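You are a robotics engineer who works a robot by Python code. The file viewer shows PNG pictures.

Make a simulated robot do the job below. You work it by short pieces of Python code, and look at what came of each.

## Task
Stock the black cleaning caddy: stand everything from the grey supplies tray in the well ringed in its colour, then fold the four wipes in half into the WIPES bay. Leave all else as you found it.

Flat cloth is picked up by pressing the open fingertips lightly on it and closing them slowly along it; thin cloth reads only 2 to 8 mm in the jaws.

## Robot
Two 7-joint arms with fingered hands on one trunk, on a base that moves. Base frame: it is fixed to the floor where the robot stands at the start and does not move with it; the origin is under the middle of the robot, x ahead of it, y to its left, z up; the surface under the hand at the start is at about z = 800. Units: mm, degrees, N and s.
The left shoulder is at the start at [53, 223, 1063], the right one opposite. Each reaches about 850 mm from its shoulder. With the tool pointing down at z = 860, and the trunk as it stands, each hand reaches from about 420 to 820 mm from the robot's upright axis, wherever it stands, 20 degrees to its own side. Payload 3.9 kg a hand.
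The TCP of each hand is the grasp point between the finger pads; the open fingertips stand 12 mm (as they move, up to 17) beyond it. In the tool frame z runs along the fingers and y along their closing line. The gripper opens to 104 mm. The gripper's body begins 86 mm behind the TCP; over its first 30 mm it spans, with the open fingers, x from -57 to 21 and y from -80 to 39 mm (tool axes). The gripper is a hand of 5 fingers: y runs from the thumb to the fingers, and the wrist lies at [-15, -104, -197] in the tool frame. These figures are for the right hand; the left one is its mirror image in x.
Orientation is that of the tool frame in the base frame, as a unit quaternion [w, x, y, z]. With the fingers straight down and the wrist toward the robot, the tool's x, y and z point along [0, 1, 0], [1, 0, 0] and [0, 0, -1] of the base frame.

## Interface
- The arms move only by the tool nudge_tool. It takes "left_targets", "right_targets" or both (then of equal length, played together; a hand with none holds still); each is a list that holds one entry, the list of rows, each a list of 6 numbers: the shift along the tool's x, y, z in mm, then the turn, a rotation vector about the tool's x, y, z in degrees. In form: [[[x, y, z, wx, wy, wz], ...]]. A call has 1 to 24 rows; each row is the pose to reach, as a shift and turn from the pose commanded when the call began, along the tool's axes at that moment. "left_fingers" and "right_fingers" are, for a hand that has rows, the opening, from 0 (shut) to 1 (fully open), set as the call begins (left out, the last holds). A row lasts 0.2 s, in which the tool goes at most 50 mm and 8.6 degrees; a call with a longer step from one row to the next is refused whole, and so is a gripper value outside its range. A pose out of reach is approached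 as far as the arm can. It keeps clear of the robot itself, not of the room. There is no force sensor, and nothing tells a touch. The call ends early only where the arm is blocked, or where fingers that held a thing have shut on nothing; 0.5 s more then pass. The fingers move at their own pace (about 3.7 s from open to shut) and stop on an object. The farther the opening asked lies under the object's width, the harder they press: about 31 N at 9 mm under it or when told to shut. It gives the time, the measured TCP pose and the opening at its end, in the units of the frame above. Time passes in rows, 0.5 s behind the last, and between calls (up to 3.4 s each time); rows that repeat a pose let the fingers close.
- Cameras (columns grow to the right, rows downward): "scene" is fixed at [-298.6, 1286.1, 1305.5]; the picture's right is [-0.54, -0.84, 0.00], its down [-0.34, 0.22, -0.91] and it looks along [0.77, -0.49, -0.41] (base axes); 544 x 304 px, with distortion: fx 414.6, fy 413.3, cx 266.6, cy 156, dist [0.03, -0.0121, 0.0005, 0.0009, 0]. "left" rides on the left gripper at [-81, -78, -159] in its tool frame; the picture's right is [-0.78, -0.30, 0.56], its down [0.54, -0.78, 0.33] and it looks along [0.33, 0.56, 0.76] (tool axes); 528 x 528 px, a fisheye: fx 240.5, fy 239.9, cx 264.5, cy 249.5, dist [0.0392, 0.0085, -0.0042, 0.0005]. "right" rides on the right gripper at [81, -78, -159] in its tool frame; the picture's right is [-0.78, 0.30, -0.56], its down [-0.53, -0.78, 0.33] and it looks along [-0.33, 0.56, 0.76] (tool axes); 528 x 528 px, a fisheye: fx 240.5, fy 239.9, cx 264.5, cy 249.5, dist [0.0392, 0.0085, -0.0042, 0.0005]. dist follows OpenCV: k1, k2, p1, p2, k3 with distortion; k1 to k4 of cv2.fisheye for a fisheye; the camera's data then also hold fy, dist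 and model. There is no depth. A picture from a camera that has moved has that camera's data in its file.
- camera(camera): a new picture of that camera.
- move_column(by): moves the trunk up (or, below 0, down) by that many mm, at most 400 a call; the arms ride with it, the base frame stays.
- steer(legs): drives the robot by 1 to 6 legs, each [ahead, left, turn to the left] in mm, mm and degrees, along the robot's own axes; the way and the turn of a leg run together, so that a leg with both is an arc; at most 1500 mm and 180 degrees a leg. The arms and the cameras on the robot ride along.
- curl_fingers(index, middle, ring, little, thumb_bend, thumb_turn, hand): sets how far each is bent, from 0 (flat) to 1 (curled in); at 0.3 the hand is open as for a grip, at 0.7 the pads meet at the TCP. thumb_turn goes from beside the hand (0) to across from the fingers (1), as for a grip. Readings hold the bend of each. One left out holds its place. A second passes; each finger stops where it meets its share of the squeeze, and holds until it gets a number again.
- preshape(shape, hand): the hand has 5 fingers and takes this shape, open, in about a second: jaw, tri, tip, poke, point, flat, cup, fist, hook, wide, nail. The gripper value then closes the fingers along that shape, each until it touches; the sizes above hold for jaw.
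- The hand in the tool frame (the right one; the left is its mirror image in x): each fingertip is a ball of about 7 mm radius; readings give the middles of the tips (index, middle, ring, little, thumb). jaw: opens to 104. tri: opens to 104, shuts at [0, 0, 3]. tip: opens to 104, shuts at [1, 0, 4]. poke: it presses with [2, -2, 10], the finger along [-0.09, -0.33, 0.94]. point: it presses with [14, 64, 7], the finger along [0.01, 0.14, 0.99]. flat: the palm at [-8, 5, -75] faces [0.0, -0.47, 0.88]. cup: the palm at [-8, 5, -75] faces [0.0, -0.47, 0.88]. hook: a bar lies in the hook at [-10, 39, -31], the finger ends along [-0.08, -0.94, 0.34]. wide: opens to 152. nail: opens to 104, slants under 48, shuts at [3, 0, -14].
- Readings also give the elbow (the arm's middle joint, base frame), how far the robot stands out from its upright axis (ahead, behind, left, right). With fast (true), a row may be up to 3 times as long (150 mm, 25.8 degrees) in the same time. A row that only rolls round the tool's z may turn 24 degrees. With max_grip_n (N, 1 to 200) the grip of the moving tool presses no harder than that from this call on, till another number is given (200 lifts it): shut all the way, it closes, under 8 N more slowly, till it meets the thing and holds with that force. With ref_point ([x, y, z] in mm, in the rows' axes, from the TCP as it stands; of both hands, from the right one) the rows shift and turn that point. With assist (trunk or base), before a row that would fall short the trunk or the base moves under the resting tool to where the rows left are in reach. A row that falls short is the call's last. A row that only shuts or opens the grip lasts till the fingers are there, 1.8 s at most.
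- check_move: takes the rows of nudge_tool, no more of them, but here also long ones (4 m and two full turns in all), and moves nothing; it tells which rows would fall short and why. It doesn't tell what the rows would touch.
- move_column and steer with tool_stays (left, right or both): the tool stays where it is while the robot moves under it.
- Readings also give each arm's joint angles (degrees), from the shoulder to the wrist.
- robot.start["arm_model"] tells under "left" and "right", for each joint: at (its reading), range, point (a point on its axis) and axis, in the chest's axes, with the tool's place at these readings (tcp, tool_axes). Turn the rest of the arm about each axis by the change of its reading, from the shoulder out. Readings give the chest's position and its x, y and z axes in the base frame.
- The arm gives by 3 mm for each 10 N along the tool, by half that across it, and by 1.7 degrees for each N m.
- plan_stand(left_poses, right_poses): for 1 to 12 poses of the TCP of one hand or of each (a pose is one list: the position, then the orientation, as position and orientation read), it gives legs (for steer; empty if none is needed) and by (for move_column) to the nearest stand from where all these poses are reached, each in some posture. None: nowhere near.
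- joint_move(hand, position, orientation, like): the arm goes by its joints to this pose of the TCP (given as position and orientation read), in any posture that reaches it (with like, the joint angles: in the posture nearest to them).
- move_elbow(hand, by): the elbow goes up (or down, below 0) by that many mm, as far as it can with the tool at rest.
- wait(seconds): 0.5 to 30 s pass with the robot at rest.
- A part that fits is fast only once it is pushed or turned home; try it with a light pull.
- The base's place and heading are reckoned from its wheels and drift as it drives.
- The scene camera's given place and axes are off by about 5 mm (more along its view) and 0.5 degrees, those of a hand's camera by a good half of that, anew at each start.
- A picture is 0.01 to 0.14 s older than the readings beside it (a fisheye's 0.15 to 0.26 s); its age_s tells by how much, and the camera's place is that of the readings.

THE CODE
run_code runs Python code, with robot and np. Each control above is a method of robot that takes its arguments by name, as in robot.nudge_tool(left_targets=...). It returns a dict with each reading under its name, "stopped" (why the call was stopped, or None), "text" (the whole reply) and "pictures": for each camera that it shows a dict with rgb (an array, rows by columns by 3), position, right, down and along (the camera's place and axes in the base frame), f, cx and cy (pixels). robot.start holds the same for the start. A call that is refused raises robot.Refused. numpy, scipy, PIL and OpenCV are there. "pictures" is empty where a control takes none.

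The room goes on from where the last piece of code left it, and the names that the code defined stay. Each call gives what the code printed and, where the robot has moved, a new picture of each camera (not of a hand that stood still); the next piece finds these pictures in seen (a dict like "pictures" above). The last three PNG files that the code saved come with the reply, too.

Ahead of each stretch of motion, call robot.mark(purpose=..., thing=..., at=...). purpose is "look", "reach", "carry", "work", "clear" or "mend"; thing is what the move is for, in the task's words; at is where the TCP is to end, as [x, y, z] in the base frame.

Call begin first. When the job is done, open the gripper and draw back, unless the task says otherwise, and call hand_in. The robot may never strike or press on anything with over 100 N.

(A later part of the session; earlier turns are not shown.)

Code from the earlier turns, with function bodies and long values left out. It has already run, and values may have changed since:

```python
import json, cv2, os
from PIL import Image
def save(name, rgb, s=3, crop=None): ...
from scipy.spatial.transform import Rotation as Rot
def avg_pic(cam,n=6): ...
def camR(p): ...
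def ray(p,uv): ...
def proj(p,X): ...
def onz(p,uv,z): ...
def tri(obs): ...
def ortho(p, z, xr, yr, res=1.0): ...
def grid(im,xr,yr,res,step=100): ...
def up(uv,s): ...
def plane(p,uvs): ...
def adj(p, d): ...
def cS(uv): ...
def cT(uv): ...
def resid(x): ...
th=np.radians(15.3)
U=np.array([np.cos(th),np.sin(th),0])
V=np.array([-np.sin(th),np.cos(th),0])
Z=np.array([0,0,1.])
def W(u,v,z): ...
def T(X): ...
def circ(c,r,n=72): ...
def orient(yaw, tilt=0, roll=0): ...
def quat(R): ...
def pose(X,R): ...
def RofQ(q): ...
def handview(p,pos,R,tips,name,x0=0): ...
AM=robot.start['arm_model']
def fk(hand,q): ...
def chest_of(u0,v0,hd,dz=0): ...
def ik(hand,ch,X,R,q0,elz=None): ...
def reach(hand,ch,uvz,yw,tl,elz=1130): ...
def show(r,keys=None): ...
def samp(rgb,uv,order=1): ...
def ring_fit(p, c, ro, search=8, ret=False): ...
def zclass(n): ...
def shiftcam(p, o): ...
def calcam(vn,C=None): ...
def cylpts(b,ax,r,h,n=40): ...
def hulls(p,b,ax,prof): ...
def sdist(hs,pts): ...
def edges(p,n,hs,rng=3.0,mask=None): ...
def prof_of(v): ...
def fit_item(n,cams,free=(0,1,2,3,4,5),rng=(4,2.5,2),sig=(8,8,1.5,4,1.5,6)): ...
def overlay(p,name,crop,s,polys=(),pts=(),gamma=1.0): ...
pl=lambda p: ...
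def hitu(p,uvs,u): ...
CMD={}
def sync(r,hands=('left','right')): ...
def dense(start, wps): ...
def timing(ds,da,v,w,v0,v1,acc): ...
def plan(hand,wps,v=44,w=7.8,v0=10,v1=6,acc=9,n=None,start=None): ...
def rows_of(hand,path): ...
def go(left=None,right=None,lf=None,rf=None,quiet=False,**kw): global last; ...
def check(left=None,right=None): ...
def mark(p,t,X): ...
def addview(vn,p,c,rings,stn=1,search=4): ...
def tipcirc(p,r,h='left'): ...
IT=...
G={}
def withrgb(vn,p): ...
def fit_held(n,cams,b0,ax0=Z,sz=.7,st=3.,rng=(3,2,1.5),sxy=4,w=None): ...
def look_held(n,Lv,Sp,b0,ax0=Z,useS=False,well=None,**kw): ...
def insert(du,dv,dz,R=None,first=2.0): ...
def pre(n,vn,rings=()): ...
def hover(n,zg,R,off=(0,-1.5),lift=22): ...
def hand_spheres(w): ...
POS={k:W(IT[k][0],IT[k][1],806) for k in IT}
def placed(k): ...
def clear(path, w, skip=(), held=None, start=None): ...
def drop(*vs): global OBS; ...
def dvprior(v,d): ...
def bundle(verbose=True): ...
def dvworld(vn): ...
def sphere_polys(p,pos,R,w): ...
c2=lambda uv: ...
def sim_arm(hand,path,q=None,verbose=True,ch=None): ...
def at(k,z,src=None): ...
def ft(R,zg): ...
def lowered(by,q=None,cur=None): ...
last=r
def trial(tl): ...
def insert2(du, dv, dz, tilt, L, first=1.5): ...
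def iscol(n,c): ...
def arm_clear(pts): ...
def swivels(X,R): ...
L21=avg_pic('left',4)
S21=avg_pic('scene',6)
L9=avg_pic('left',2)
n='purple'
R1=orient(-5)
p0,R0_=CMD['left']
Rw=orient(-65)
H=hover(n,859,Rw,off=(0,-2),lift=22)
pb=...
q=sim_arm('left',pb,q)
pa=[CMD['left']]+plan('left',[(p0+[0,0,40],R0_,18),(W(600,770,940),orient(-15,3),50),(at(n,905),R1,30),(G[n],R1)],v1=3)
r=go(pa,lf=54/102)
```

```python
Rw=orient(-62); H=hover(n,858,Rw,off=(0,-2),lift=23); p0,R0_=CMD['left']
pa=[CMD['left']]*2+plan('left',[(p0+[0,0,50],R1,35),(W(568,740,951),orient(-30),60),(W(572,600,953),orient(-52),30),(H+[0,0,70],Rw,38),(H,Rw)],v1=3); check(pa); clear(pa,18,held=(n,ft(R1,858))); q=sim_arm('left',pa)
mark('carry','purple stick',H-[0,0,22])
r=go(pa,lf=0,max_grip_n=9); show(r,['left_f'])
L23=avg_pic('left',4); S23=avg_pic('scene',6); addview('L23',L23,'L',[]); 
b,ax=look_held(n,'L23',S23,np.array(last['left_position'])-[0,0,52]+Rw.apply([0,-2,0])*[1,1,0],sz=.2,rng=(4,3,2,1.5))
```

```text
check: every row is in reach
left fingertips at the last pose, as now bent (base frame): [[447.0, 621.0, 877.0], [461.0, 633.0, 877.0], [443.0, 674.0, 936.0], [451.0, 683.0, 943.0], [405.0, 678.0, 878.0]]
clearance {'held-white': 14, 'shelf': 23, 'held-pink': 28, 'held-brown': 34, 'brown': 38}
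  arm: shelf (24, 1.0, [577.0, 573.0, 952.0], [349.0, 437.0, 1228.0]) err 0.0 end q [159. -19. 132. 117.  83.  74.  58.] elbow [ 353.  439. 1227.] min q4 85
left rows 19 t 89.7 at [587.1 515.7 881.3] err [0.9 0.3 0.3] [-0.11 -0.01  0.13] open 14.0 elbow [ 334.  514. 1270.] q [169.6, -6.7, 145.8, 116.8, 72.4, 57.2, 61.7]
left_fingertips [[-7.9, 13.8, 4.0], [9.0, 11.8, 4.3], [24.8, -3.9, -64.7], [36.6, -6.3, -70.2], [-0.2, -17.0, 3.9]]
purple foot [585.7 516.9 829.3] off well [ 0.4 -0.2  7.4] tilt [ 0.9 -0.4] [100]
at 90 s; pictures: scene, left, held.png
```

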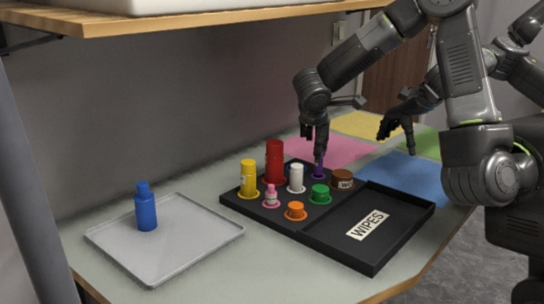

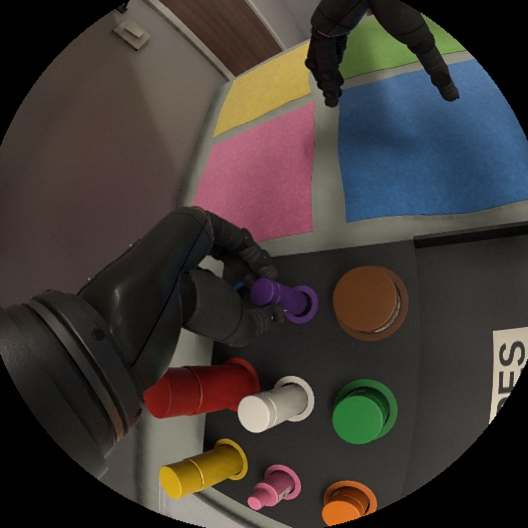

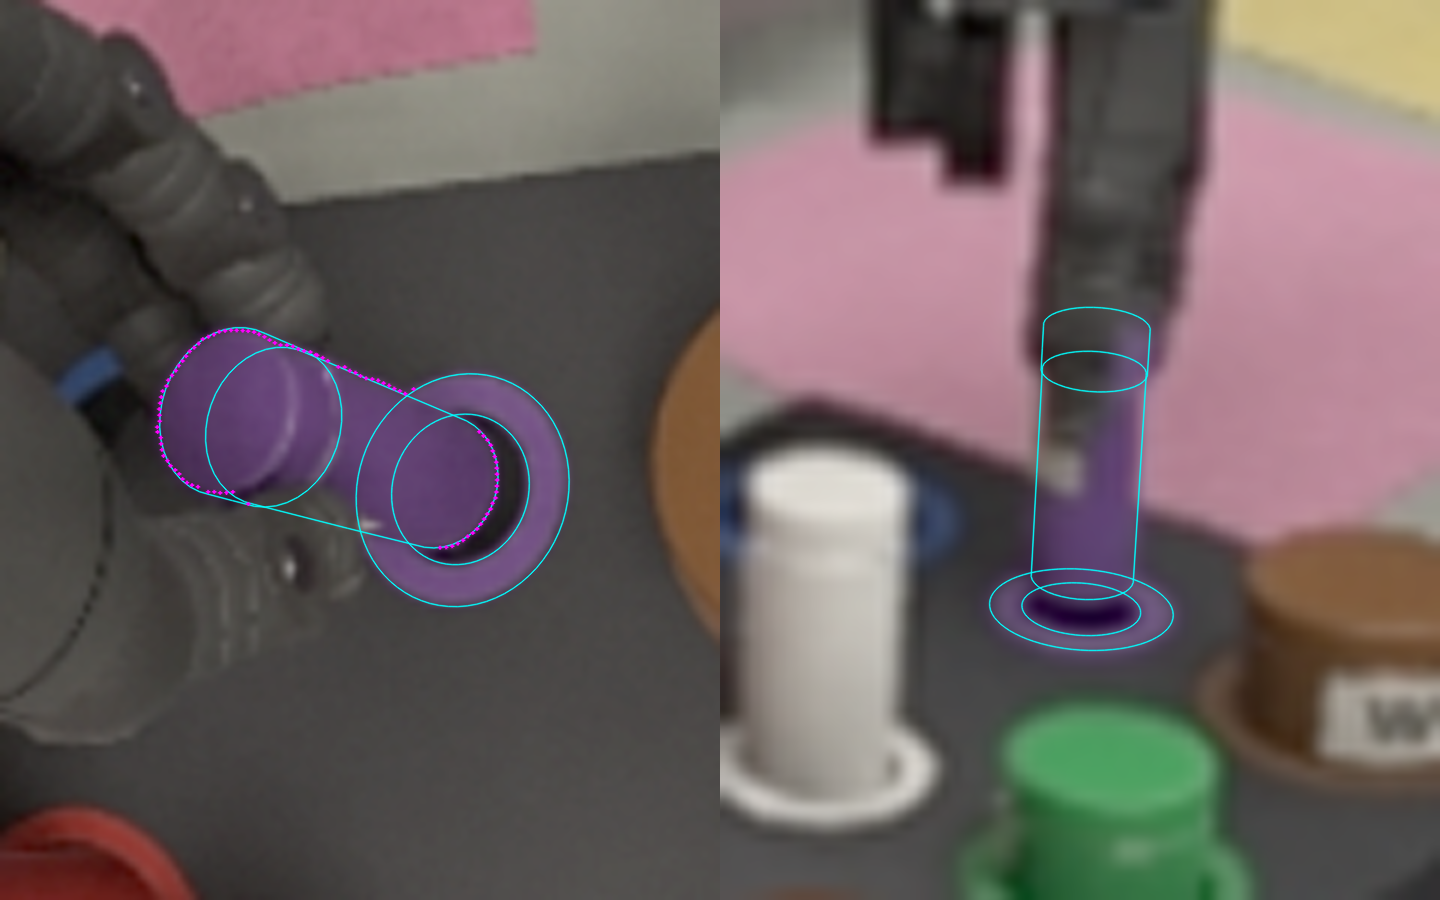

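```python
r=insert2(-.4,.2,-21.8,(0,0),52); placed(n); show(r,['left_f'])
L9=avg_pic('left',2); save('l9.png',np.clip(255*(L9['rgb']/255.)**.6,0,255).astype(np.uint8),6,(220,230,370,370))
IT['blue']=[730,937.5,20.9,73.5,11.6,102.5]
v,c,E=fit_item('blue',[calcam(q) for q in ('S0','L12','L20','L22')],sig=(8,8,.6,2,.6,6)); print(v.round(1),c); POS['blue']=W(v[0],v[1],806)
n='blue'; R1=orient(0,3); G[n]=at(n,873); p0,R0_=CMD['left']
pa=[CMD['left']]+plan('left',[(p0+[0,0,75],R0_,30),(W(578,690,934),orient(-38,2),40),(W(640,850,934),orient(-15,3),40),(at(n,938),R1,26),(G[n],R1)],v1=3); check(pa); clear(pa,58,skip=(n,'purple')); clear(pa[:-4],58,skip=('purple',)); q=sim_arm('left',pa)
Rw=orient(-45,3); H=hover(n,873,Rw,off=(0,-2),lift=24)
pb=plan('left',[(G[n]+[0,0,34],R1,25),(W(742,720,907),orient(-18,3),40),(W(738,570,907),orient(-40,3),45),(H+[0,0,8],Rw,10),(H,Rw)],start=pa[-1],v1=3); clear(pb,40,held=(n,ft(R1,873)),start=pa[-1]); q=sim_arm('left',pb,q); print(len(pb))
for X,R in pb[3::2]: print(T(X).round(0),[s[2] for s in swivels(X,R)])
print(robot.check_move(left_targets=[rows_of('left',pb[5:]+[(H-[0,0,22],Rw)])])['text'])
```

```text
left rows 4 t 91.5 at [586.9 515.7 859.7] err [1.1 0.2 0.5] [ 0.01 -0.11  0.13] open 13.5 elbow [ 348.  518. 1264.] q [167.4, -5.3, 146.8, 118.0, 75.3, 55.1, 57.6]
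left_fingertips [[-7.9, 13.8, 4.0], [9.0, 11.8, 4.3], [24.8, -3.9, -64.7], [36.6, -6.3, -70.2], [1.4, -17.8, 3.2]]
[729.5 937.7  20.8  71.6  11.3 102.5] [83, 112, 88, 211]
check: every row is in reach
left fingertips at the last pose, as now bent (base frame): [[472.0, 1093.0, 869.0], [466.0, 1109.0, 869.0], [443.0, 1119.0, 937.0], [437.0, 1130.0, 942.0], [439.0, 1093.0, 868.0]]
clearance {'red': 14, 'yellow': 21, 'brown': 29, 'white': 34}
clearance {'red': 14, 'yellow': 21, 'blue': 21, 'brown': 29, 'white': 34}
  arm: shelf (31, 0.4, [678.0, 887.0, 936.0], [428.0, 662.0, 1206.0]) err 0.0 end q [145.  34. 112.  64.  80.  58. 101.] elbow [ 462.  703. 1143.] min q4 60
clearance {'red': 13, 'yellow': 34, 'held-red': 37, 'held-purple': 39}
  arm: shelf (23, 0.3, [740.0, 639.0, 907.0], [429.0, 530.0, 1208.0]) err 0.0 end q [159. -14. 136. 108.  87.  61.  74.] elbow [ 365.  461. 1233.] min q4 63
15
[734. 854. 907.] [40, 31, 36, 36, 36]
[739. 768. 907.] [41, 27, 21, 25, 25]
[741. 682. 907.] [48, 29, 19, 18, 18]
[737. 596. 907.] [55, 33, 20, 14, 14]
[693. 540. 906.] [67, 47, 35, 26, 26]
[659. 518. 903.] [57, 57, 50, 41, 40]
every row is in reach
left fingertips at the last pose, as now bent (base frame): [[506.0, 658.0, 872.0], [512.0, 674.0, 872.0], [503.0, 698.0, 940.0], [507.0, 709.0, 944.0], [482.0, 682.0, 871.0]]
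at 91 s; pictures: scene, left, l9.png
```

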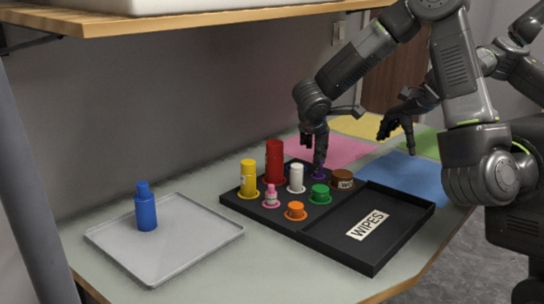

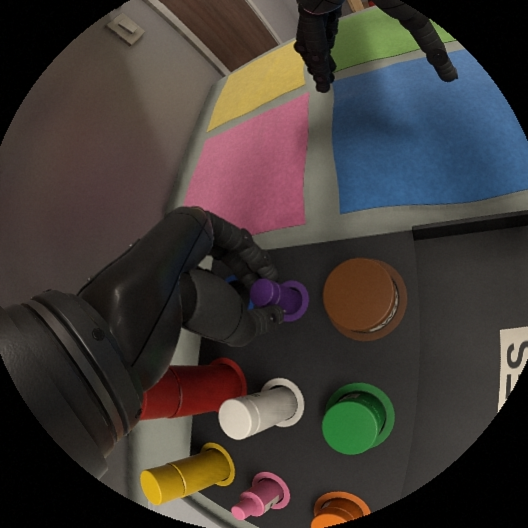

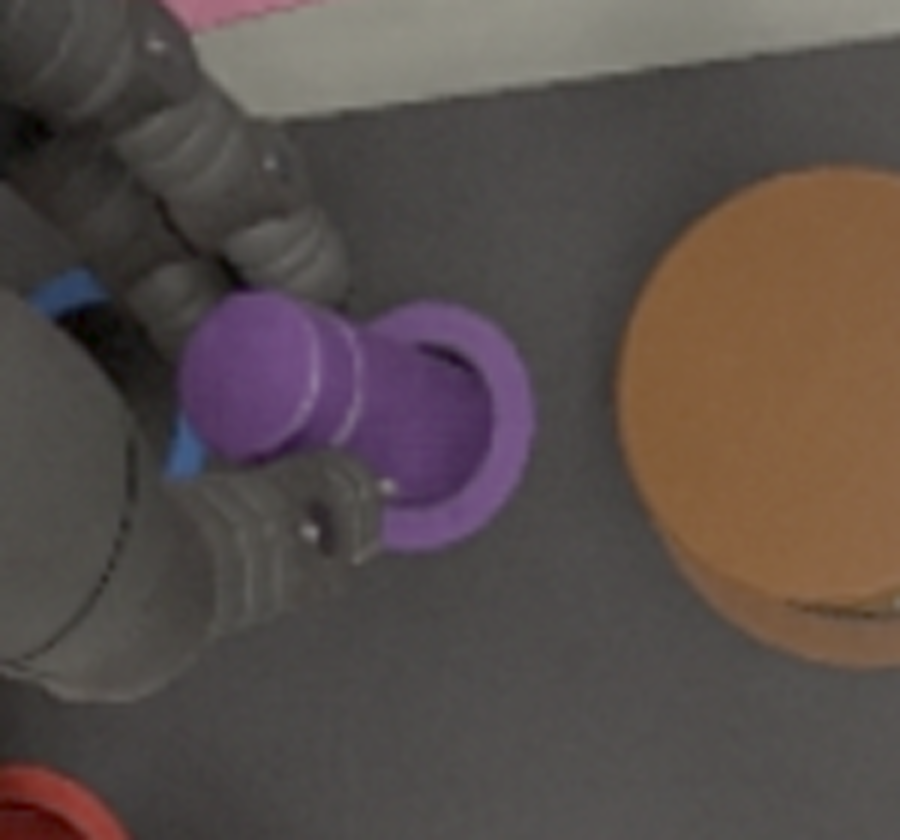

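```python
R1=orient(0,6); G[n]=at(n,872)
pa=[(p0+[0,0,.3],R0_),(p0+[0,0,.8],R0_),(p0+[0,0,2],R0_)]; pa+=plan('left',[(p0+[0,0,80],R0_,30),(W(574,690,938),orient(-38,3),40),(W(640,850,936),orient(-15,5),40),(at(n,938),R1,26),(G[n],R1)],v1=3,start=pa[-1]); print(len(pa)); check(pa); clear(pa,58,skip=(n,'purple')); q=sim_arm('left',pa)
mark('reach','blue bottle',G[n])
r=go(pa,lf=56/102)
pre(n,'L24');
```

```text
21
check: every row is in reach
left fingertips at the last pose, as now bent (base frame): [[472.0, 1093.0, 869.0], [466.0, 1109.0, 869.0], [439.0, 1119.0, 936.0], [434.0, 1129.0, 940.0], [439.0, 1094.0, 867.0]]
clearance {'red': 18, 'yellow': 26, 'brown': 29, 'white': 34, 'shelf': 37}
  arm: shelf (33, 0.4, [686.0, 896.0, 937.0], [430.0, 667.0, 1203.0]) err 0.0 end q [146.  33. 112.  67.  84.  56.  96.] elbow [ 459.  703. 1148.] min q4 64
left rows 21 t 97.9 at [730.5 937.9 871.6] err [ 1.   0.2 -0.4] [ 0.07 -0.14  0.  ] open 56.7 elbow [ 479.  682. 1126.] q [138.2, 30.1, 104.1, 67.9, 95.7, 64.3, 95.1]
in tool [-0.4 -6.2 63.9] [120]
at 98 s; pictures: scene, left, fl.png
```

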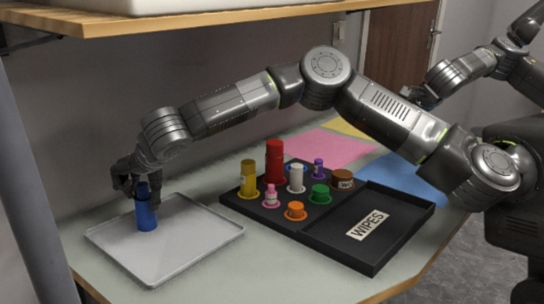

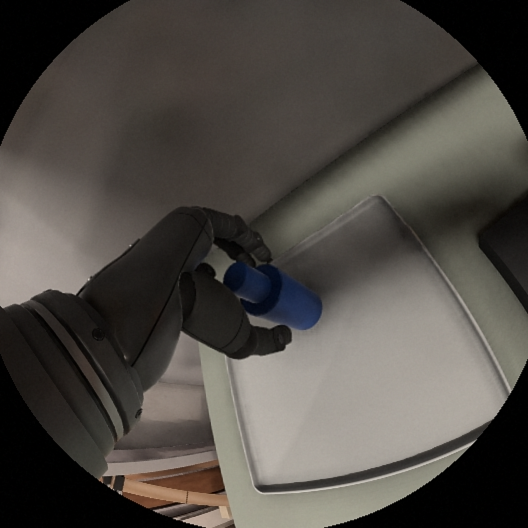

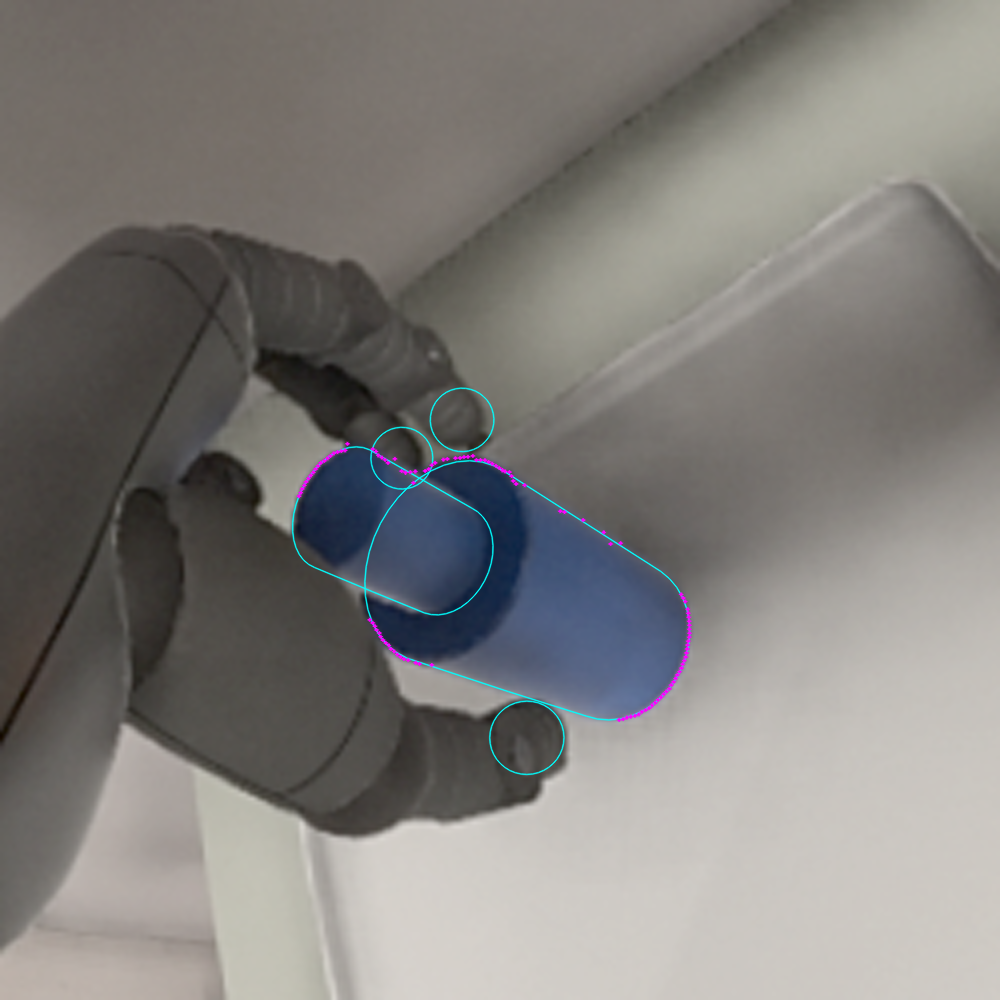

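```python
Rw=orient(-45,6); H=hover(n,872,Rw,off=(0,-1.5),lift=24); p0,R0_=CMD['left']
pa=[CMD['left']]+plan('left',[(p0+[0,0,33],R1,22),(W(747,720,904),orient(-18,6),40),(W(744,565,904),orient(-40,6),45),(H+[0,0,7],Rw,10),(H,Rw)],v1=3,v=42); check(pa); clear(pa,38,held=(n,ft(R1,872))); q=sim_arm('left',pa)
for X,R in pa[6::2]: print(T(X).round(0),[s[2] for s in swivels(X,R)])
mark('carry','blue bottle',H-[0,0,23])
r=go(pa,lf=0,max_grip_n=13); show(r,['left_f'])
L25=avg_pic('left',4); S25=avg_pic('scene',6); addview('L25',L25,'L',[]); 
b,ax=look_held(n,'L25',S25,np.array(last['left_position'])-[0,0,65.3]+Rw.apply([0,-2,0])*[1,1,0],sz=.2,rng=(5,3,2,1.5))
```

```text
check: every row is in reach
left fingertips at the last pose, as now bent (base frame): [[523.0, 647.0, 896.0], [532.0, 663.0, 896.0], [498.0, 701.0, 951.0], [502.0, 711.0, 957.0], [466.0, 690.0, 889.0]]
clearance {'red': 15, 'yellow': 37, 'held-purple': 39}
  arm: shelf (33, 0.0, [742.0, 781.0, 904.0], [471.0, 573.0, 1164.0]) err 0.0 end q [152. -20. 126. 110.  97.  73.  71.] elbow [ 376.  424. 1200.] min q4 67
[742. 781. 904.] [40, 28, 26, 31, 30]
[746. 702. 904.] [45, 30, 22, 24, 24]
[745. 623. 904.] [54, 34, 21, 19, 19]
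[719. 553. 904.] [64, 43, 31, 22, 22]
[672. 526. 903.] [62, 60, 50, 40, 39]
[656. 517. 896.] [65, 65, 58, 49, 48]
left rows 17 t 102.9 at [656.7 517.7 896.4] err [0.4 0.3 0.4] [-0.04 -0.21  0.08] open 35.9 elbow [ 350.  524. 1264.] q [167.7, -4.0, 146.7, 110.6, 81.6, 48.7, 71.4]
left_fingertips [[-8.7, 23.3, 3.9], [9.4, 23.3, 3.0], [25.2, -4.5, -65.1], [37.0, -4.4, -71.3], [0.1, -27.4, 2.7]]
blue foot [657.3 518.1 831.2] off well [ 2.1 -0.3  9.2] tilt [-1.1 -0.3] [164]
at 103 s; pictures: scene, left, held.png
```

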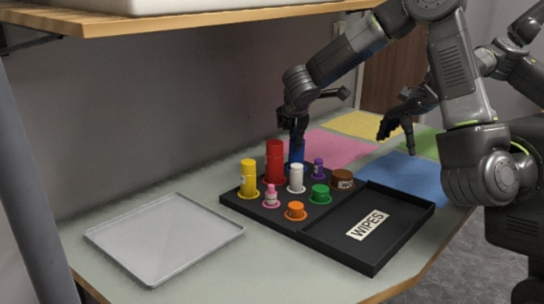

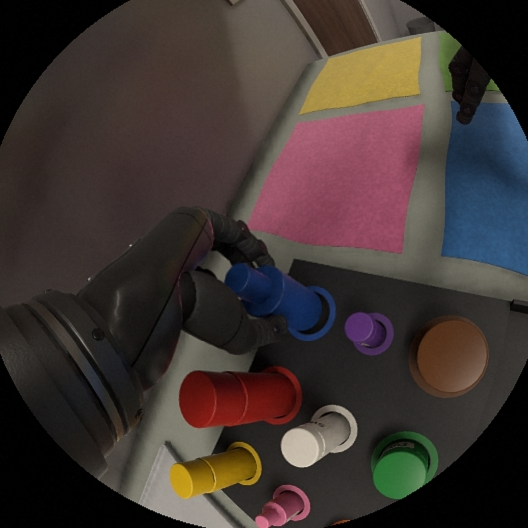

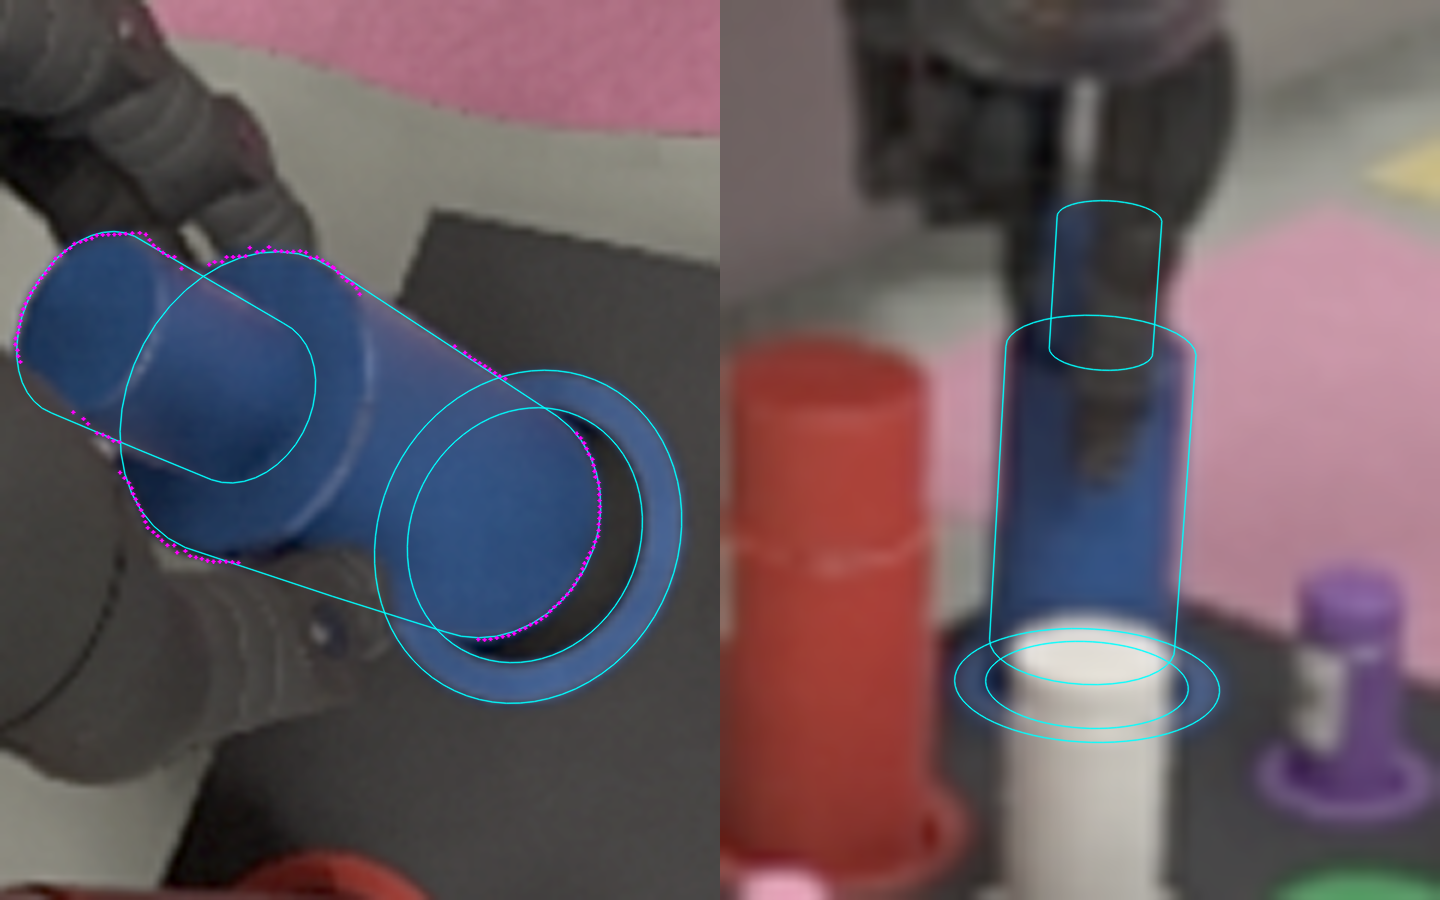

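```python
r=insert2(-1.8,.4,-23.3,(-.3,0),65); placed(n); show(r)
L9=avg_pic('left',2); save('l9.png',np.clip(255*(L9['rgb']/255.)**.6,0,255).astype(np.uint8),6,(220,230,370,370))
def orthoT(p,z,ur,vr,res=1.0,gamma=1.0):
    us=np.arange(ur[1],ur[0],-res); vs=np.arange(vr[1],vr[0],-res); UU,VV=np.meshgrid(us,vs,indexing='ij')
    uv=proj(p,UU.reshape(-1,1)*U+VV.reshape(-1,1)*V+z*Z).astype(np.float32)
    return cv2.remap(np.clip(255*(p['rgb']/255.)**gamma,0,255).astype(np.uint8),uv[:,0].reshape(UU.shape),uv[:,1].reshape(UU.shape),cv2.INTER_CUBIC)
ur=(220,920); vr=(-180,820)
Image.fromarray(grid(orthoT(calcam('L0'),801,ur,vr,.7),ur,vr,.7,50)).save('w0.png')
ur=(260,520); vr=(420,800)
Image.fromarray(np.vstack([grid(orthoT(calcam('L2'),829,ur,vr,.35,.5),ur,vr,.35,50),grid(orthoT(calcam('L0'),829,ur,vr,.35,.5),ur,vr,.35,50)])).save('w1.png')
```

```text
left rows 4 t 103.9 at [656.2 517.5 873.5] err [ 1.4 -0.2  0.8] [-0.43  0.1   0.14] open 35.9 elbow [ 364.  524. 1256.] q [164.8, -3.2, 147.1, 111.6, 85.7, 48.5, 67.0]
stopped None
t 103.9
left_position [496.4, 672.3, 873.5]
left_orientation [0.048, 0.863, 0.503, 0.022]
left_opening 35.9
left_shape tri
left_bend [0.57, 0.58, 1.0, 1.0, 0.56, 1.0]
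left_fingertips [[-8.7, 23.3, 3.9], [9.4, 23.3, 3.0], [25.2, -4.5, -65.1], [37.0, -4.4, -71.3], [0.1, -27.4, 2.7]]
left_joint angles [164.8, -3.2, 147.1, 111.6, 85.7, 48.5, 67.0]
left_elbow [213.0, 602.0, 1256.0]
right_position [363.9, 445.8, 888.0]
right_orientation [-0.002, 0.74, 0.673, -0.003]
right_opening 103.7
right_shape jaw
right_bend [0.3, 0.3, 0.3, 0.3, 0.3, 0.97]
right_fingertips [[6.1, 58.4, 2.7], [-11.1, 58.8, 5.3], [-28.3, 58.6, -0.2], [-42.9, 57.5, -19.1], [0.1, -59.4, 1.6]]
right_joint angles [125.8, 5.8, -87.2, 112.3, -104.6, 97.2, -74.7]
right_elbow [297.0, 140.0, 1098.0]
left joints allow a turn about the tool's z of [180.0, -30.0]
trunk travel left (down, up) [-116.0, 275.0]
robot x, y, heading [-71.6, 412.2, -5.4]
stands out [600.0, 440.0, 430.0, 300.0]
chest position [-22.4, 407.7, 992.0]
chest axes [[0.9597, -0.0889, -0.2666], [0.0919, 0.9958, -0.0011], [0.2656, -0.0234, 0.9638]]
at 104 s; pictures: scene, left, l9.png, w0.png, w1.png
```

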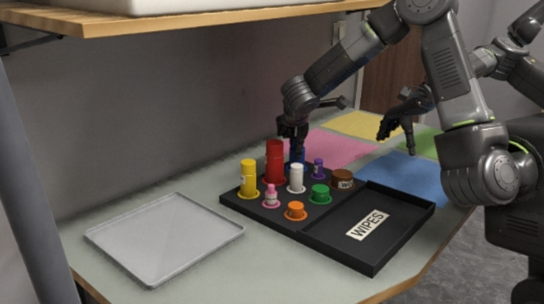

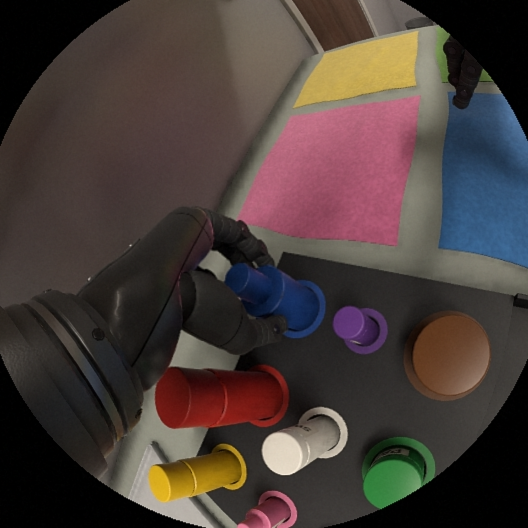

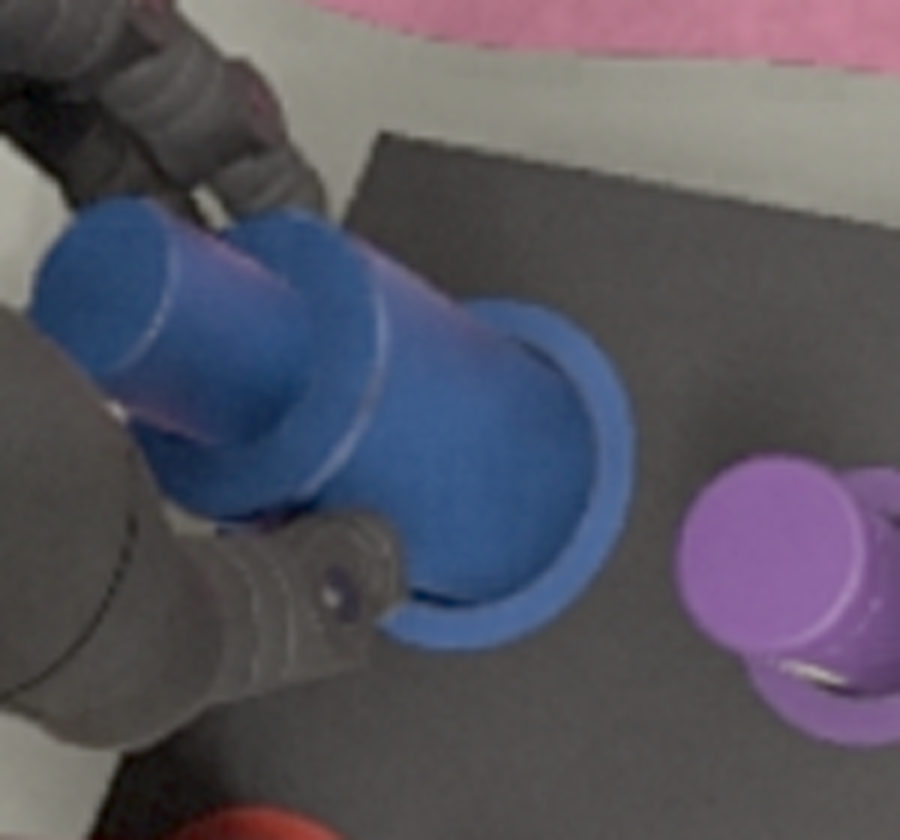

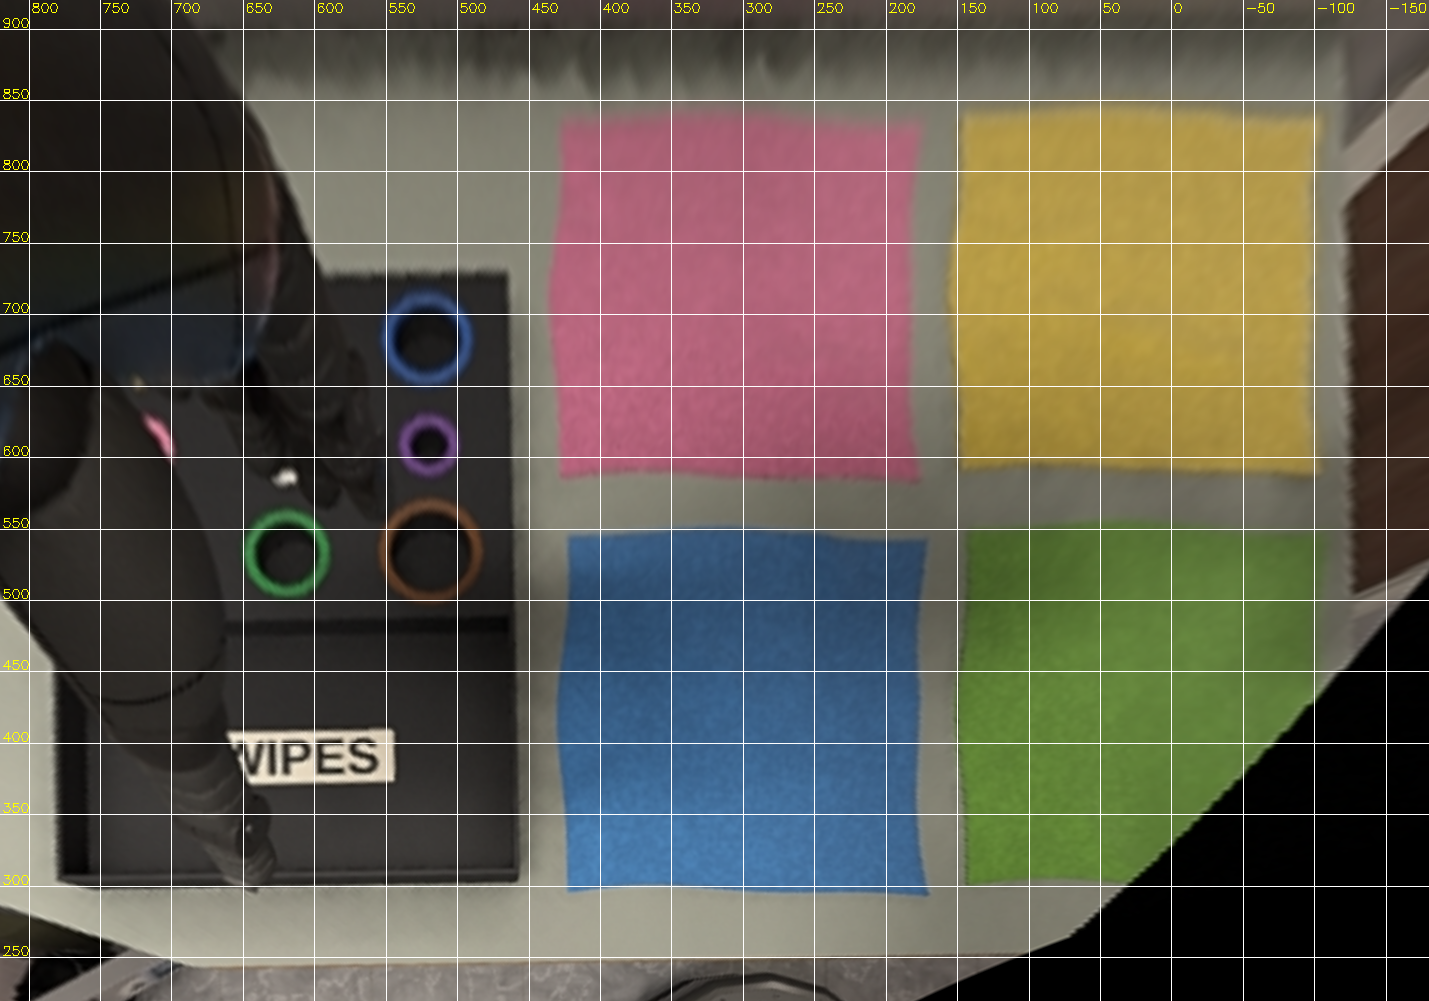

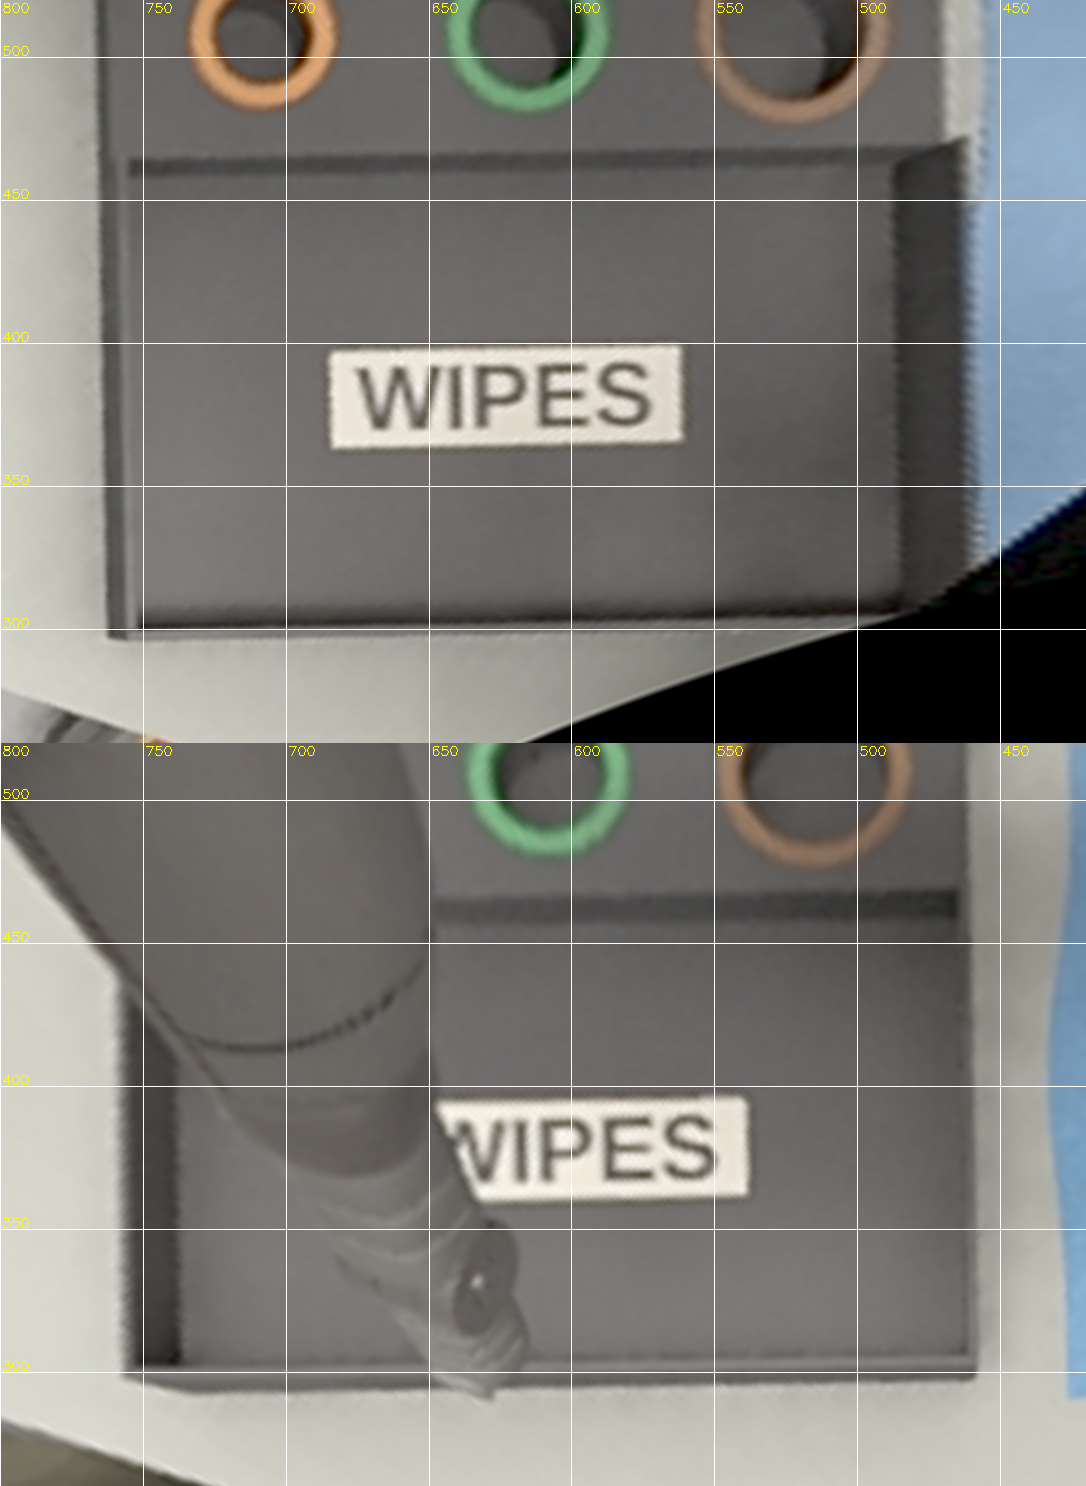

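```python
def chest_at(u0,v0,hd,dz):
    # dz: trunk height against the start; above +90 the bow is guessed to end
    f=min(dz,90)/-70.; bow=8.7+6.75*f; x=14.1+34.4*f; z=1068.8-77.5*f+max(dz-90,0)
    Rb=Rot.from_euler('z',th+np.radians(hd)); return W(u0,v0,0)+Rb.apply([x,2,z]), (Rb*Rot.from_euler('y',bow,degrees=True)).as_matrix()
YI,RL=8,4
def two(u,v,z,tilt=0,half=100,yi=None,rl=None,yaw=0):
    yi=YI if yi is None else yi; rl=RL if rl is None else rl; out={}
    for h,s in(('left',1),('right',-1)):
        R=Rot.from_rotvec(np.radians(yaw)*Z)*Rot.from_rotvec(np.radians(-tilt)*V)*Rot.from_rotvec(np.radians(-s*rl)*U)*orient(-s*yi)
        out[h]=(W(u,v,z)+Rot.from_rotvec(np.radians(yaw)*Z).apply(s*half*V),R)
    return out
t_=two(420,300,812,10); print([T(t_[h][0]+t_[h][1].apply([s*-81,-78,-159])).round(0) for h,s in(('left',1),('right',-1))],T(t_['left'][1].apply([0,0,1])).round(2))
MIR=np.array([1,1,-1,1,-1,1,-1])
def err2(ch,ps):
    out=[]
    for h in('left','right'):
        best=999
        for q0 in([135,5,110,115,105,70,50],[100,5,80,110,130,90,70]):
            q,e,pts=ik(h,ch,*ps[h],np.array(q0,float)*(MIR if h=='right' else 1)); best=min(best,e)
            if best<1: break
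        out.append(round(best))
    return out
tests={'bay0':two(320,609,925,-20),'bay1':two(427,609,825,-8),'blue':two(421,300,812),'blueH':two(421,300,950),'pink':two(712,304,812)}
for stc in [(-30,455,0,0),(-30,455,0,90),(0,455,0,90),(-30,455,10,90),(-30,455,20,90),(-30,455,0,180),(-80,455,0,90),(0,455,20,90),(0,455,20,180),(-30,380,20,90),(0,300,0,0),(0,300,0,90)]:
    ch=chest_at(*stc); print(stc,{k:err2(ch,p) for k,p in tests.items()})
pp=lambda ps,h:[pose(*p[h]) for p in ps]
for nm,ps in(('bay',[tests['bay0'],tests['bay1']]),('blue',[tests['blue'],tests['blueH']]),('pink',[tests['pink']]),('blue+bay',[tests['blue'],tests['bay0'],tests['bay1']])):
    print(nm,robot.plan_stand(left_poses=pp(ps,'left'),right_poses=pp(ps,'right'))['text'])
```

```text
[array([304., 342., 958.]), array([304., 258., 958.])] [ 0.17 -0.07 -0.98]
(-30, 455, 0, 0) {'bay0': [14, 0], 'bay1': [14, 0], 'blue': [208, 0], 'blueH': [208, 0], 'pink': [43, 0]}
(-30, 455, 0, 90) {'bay0': [15, 0], 'bay1': [7, 0], 'blue': [164, 0], 'blueH': [182, 0], 'pink': [57, 30]}
(0, 455, 0, 90) {'bay0': [14, 0], 'bay1': [11, 0], 'blue': [182, 0], 'blueH': [201, 0], 'pink': [43, 13]}
(-30, 455, 10, 90) {'bay0': [53, 0], 'bay1': [42, 0], 'blue': [170, 0], 'blueH': [189, 0], 'pink': [112, 9]}
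(-30, 455, 20, 90) {'bay0': [92, 0], 'bay1': [71, 0], 'blue': [194, 0], 'blueH': [218, 0], 'pink': [192, 0]}
(-30, 455, 0, 180) {'bay0': [14, 0], 'bay1': [0, 0], 'blue': [139, 0], 'blueH': [173, 0], 'pink': [78, 48]}
(-80, 455, 0, 90) {'bay0': [12, 0], 'bay1': [0, 0], 'blue': [133, 0], 'blueH': [150, 0], 'pink': [90, 62]}
(0, 455, 20, 90) {'bay0': [92, 0], 'bay1': [79, 0], 'blue': [206, 0], 'blueH': [232, 0], 'pink': [179, 0]}
(0, 455, 20, 180) {'bay0': [87, 0], 'bay1': [63, 0], 'blue': [178, 0], 'blueH': [218, 0], 'pink': [186, 0]}
(-30, 380, 20, 90) {'bay0': [40, 0], 'bay1': [26, 0], 'blue': [161, 0], 'blueH': [181, 0], 'pink': [141, 0]}
(0, 300, 0, 0) {'bay0': [0, 0], 'bay1': [0, 0], 'blue': [123, 0], 'blueH': [122, 0], 'pink': [23, 0]}
(0, 300, 0, 90) {'bay0': [0, 0], 'bay1': [0, 0], 'blue': [117, 0], 'blueH': [123, 0], 'pink': [0, 0]}
bay legs: [[0.0, 0.0, 15.0]]
by: 0.0
blue legs: []
by: 100.0
pink legs: [[0.0, 0.0, 15.0]]
by: 0.0
blue+bay legs: [[-75.0, 0.0, 0.0]]
by: 100.0
at 104 s; pictures: scene
```

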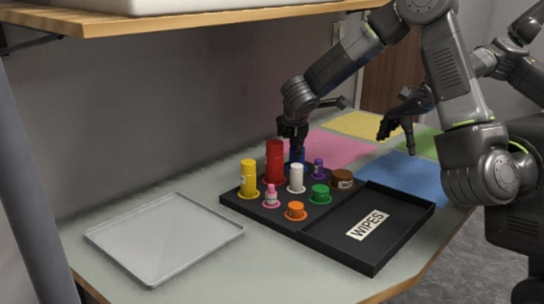

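```python
Q0={'left':np.array([150,5,115,115,95,58,55.]),'right':np.array([120,7,-93,108,-105,90,-78.])}
def segd(a,b,c,d):
    s=np.linspace(0,1,9)[:,None]; return np.linalg.norm((a+(b-a)*s)[:,None]-(c+(d-c)*s)[None],axis=2).min()
def eval2(ch,ps):
    P={};E={};Q={}
    for h in('left','right'): Q[h],E[h],P[h]=ik(h,ch,*ps[h],Q0[h])
    l,r_=P['left'],P['right']; d=min(segd(l[i],l[j],r_[k],r_[m]) for i,j in((1,3),(3,5)) for k,m in((1,3),(3,5)))
    mg={h:np.minimum(Q[h]-np.array(AM[h]['range'])[:,0],np.array(AM[h]['range'])[:,1]-Q[h]) for h in Q}
    return E,Q,d,mg,P
def brief(ch,ps):
    E,Q,d,mg,P=eval2(ch,ps); f=lambda h:(f'E{E[h]:.0f}' if E[h]>1 else f'm{mg[h].min():.0f}j{mg[h].argmin()+1}')
    return f"{f('left')}/{f('right')}/d{d:.0f}"
for dz in(-70,0):
  for hd in(0,-20):
    print('dz',dz,'hd',hd)
    for dv in(100,200,300,400):
        ch=chest_at(0,0,hd,dz)
        print('  dv',dv,'near',brief(ch,two(424,dv,812)),brief(ch,two(424,dv,950)),'far',brief(ch,two(715,dv,812)),brief(ch,two(640,dv,945)),'bay',brief(ch,two(315,dv,925,-10)),brief(ch,two(427,dv,825,-5)))
ur=(-900,500); vr=(-1500,400)
Image.fromarray(np.hstack([grid(orthoT(calcam(k),0,ur,vr,2.5,.7),ur,vr,2.5,200) for k in('R0','R2')])).save('floor_r.png')
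```

```text
dz -70 hd 0
  dv 100 near E47/m13j4/d264 E88/m22j4/d212 far m3j2/m34j2/d262 E20/m38j6/d265 bay E95/m11j4/d202 E49/m17j4/d268
  dv 200 near m5j2/m28j2/d198 E33/m23j6/d147 far m10j2/m16j2/d231 m6j2/m23j2/d211 bay E38/m19j6/d118 m3j2/m29j2/d198
  dv 300 near m16j1/m11j2/d169 m8j1/m12j2/d105 far m22j3/E24/d223 m17j2/E3/d178 bay m8j1/m9j2/d60 m17j2/m12j2/d161
  dv 400 near m20j1/E35/d167 m12j1/E32/d101 far m27j3/E82/d257 m32j3/E62/d191 bay m12j1/E38/d69 m22j1/E33/d155
dz -70 hd -20
  dv 100 near E47/m25j2/d237 E44/m26j2/d144 far m17j2/E21/d238 m7j2/m8j2/d209 bay E48/m24j4/d124 E32/m25j2/d226
  dv 200 near E10/m8j2/d180 m3j1/m9j2/d96 far m23j3/E67/d244 m19j1/E36/d179 bay E6/m9j2/d66 m3j4/m8j2/d155
  dv 300 near m11j1/E50/d167 m5j1/E39/d91 far m25j3/E125/d277 m20j1/E95/d191 bay m4j1/E32/d71 m12j1/E50/d161
  dv 400 near m11j1/E121/d190 m3j1/E111/d139 far m32j3/E191/d287 m21j1/E162/d231 bay m3j1/E105/d118 m13j1/E122/d187
dz 0 hd 0
  dv 100 near E51/m19j4/d269 E51/m21j4/d268 far m3j2/m28j2/d264 E15/m39j2/d265 bay E49/m8j4/d256 E52/m23j4/d268
  dv 200 near m5j3/m27j2/d221 m3j2/m30j2/d198 far m15j2/m4j2/d248 m7j2/m22j2/d217 bay E6/m24j4/d199 m5j3/m29j2/d222
  dv 300 near m15j3/m10j2/d201 m16j2/m12j2/d163 far m25j3/E44/d251 m20j2/E8/d199 bay m14j4/m9j2/d124 m16j3/m11j2/d202
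  dv 400 near m20j3/E32/d205 m24j1/E32/d155 far E12/E101/d313 m27j3/E67/d217 bay m23j1/E40/d127 m21j3/E31/d200
dz 0 hd -20
  dv 100 near E28/m25j2/d284 E20/m27j2/d228 far m17j2/E39/d236 m11j2/m6j2/d226 bay E67/m22j4/d208 E16/m25j2/d275
  dv 200 near m4j4/m7j2/d208 m5j4/m10j2/d163 far m21j3/E82/d253 m24j2/E39/d221 bay E28/m10j2/d155 m7j4/m8j2/d207
  dv 300 near m18j4/E41/d211 m13j1/E41/d156 far m19j3/E138/d292 m31j1/E97/d239 bay m11j4/E40/d125 m21j4/E43/d211
  dv 400 near m24j1/E110/d228 m14j1/E113/d183 far m22j3/E202/d312 m35j1/E164/d260 bay m11j1/E112/d157 m26j1/E113/d228
at 104 s; pictures: floor_r.png
```

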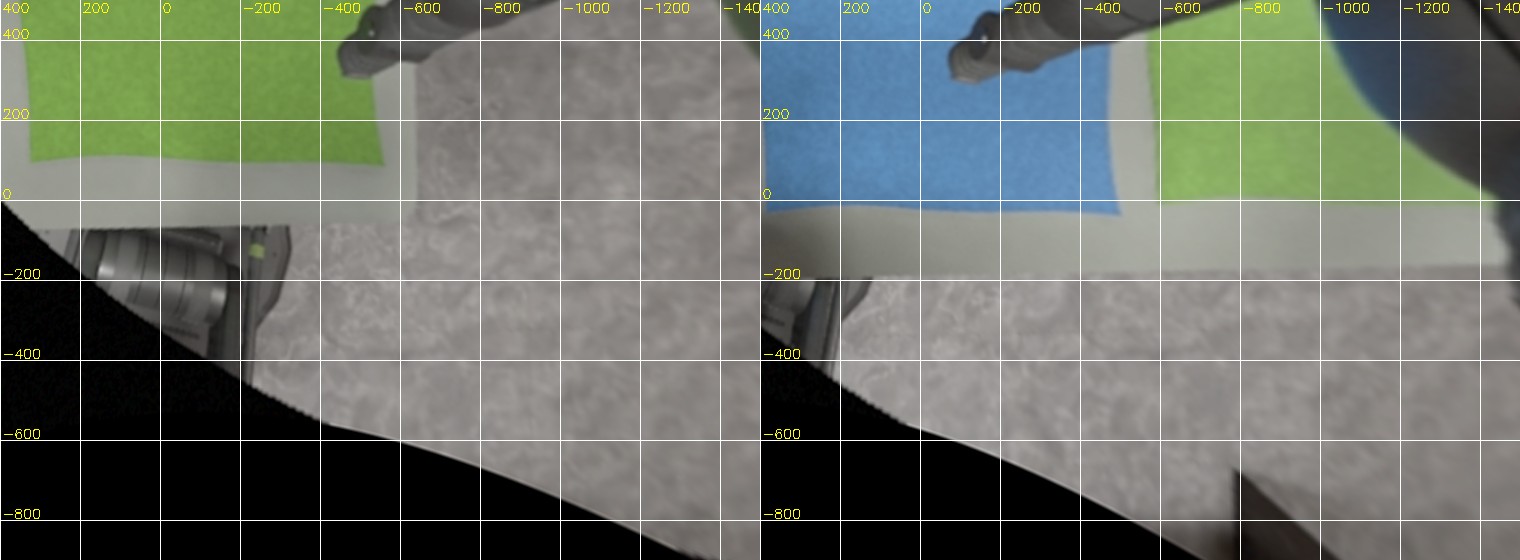

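```python
p0,R0_=CMD['left']
pa=[CMD['left']]+plan('left',[(p0+[0,0,56],R0_,14),(p0+W(-22,-4,68),orient(-42,4))],v1=4); check(pa); clear(pa,50,skip=('blue',)); clear(pa[-2:],50,start=pa[-3]); sim_arm('left',pa)
mark('clear','blue bottle',pa[-1][0])
r=go(pa,lf=50/102)
S26=avg_pic('scene',6); save('s26.png',S26['rgb'],7,(205,105,400,240))
def base_now():
    x,y,h=last['robot x, y, heading']; return T([x,y,0])[:2],h-np.degrees(th)
def leg_to(u,v,hd=0):
    x,y,h=last['robot x, y, heading']; d=(W(u,v,0)-[x,y,0])[:2]; turn=hd+np.degrees(th)-h; m=np.radians(h+turn/2); k=np.sinc(turn/360)
    return [round(float((d[0]*np.cos(m)+d[1]*np.sin(m))/k),1),round(float((-d[0]*np.sin(m)+d[1]*np.cos(m))/k),1),round(float(turn),1)]
print(base_now(),leg_to(10,50))
```

```text
check: every row is in reach
left fingertips at the last pose, as now bent (base frame): [[493.0, 644.0, 938.0], [501.0, 660.0, 939.0], [478.0, 690.0, 1005.0], [483.0, 700.0, 1011.0], [451.0, 675.0, 936.0]]
clearance {'red': 31, 'purple': 32}
clearance {'blue': 19}
  arm: shelf (38, 0.6, [651.0, 517.0, 928.0], [340.0, 490.0, 1260.0]) err 0.0 end q [167. -17. 136. 112.  83.  61.  80.] elbow [ 322.  456. 1254.] min q4 109
left rows 6 t 106.6 at [633.8 513.2 941.7] err [ 0.9 -0.6  1. ] [-0.17 -0.37  0.11] open 50.5 elbow [ 313.  471. 1263.] q [169.8, -15.5, 138.8, 112.2, 80.5, 57.9, 81.1]
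(array([ 39.70616003, 416.48387827]), np.float64(-20.700000000000003)) [36.8, -367.9, 20.7]
at 107 s; pictures: scene, left, s26.png
```

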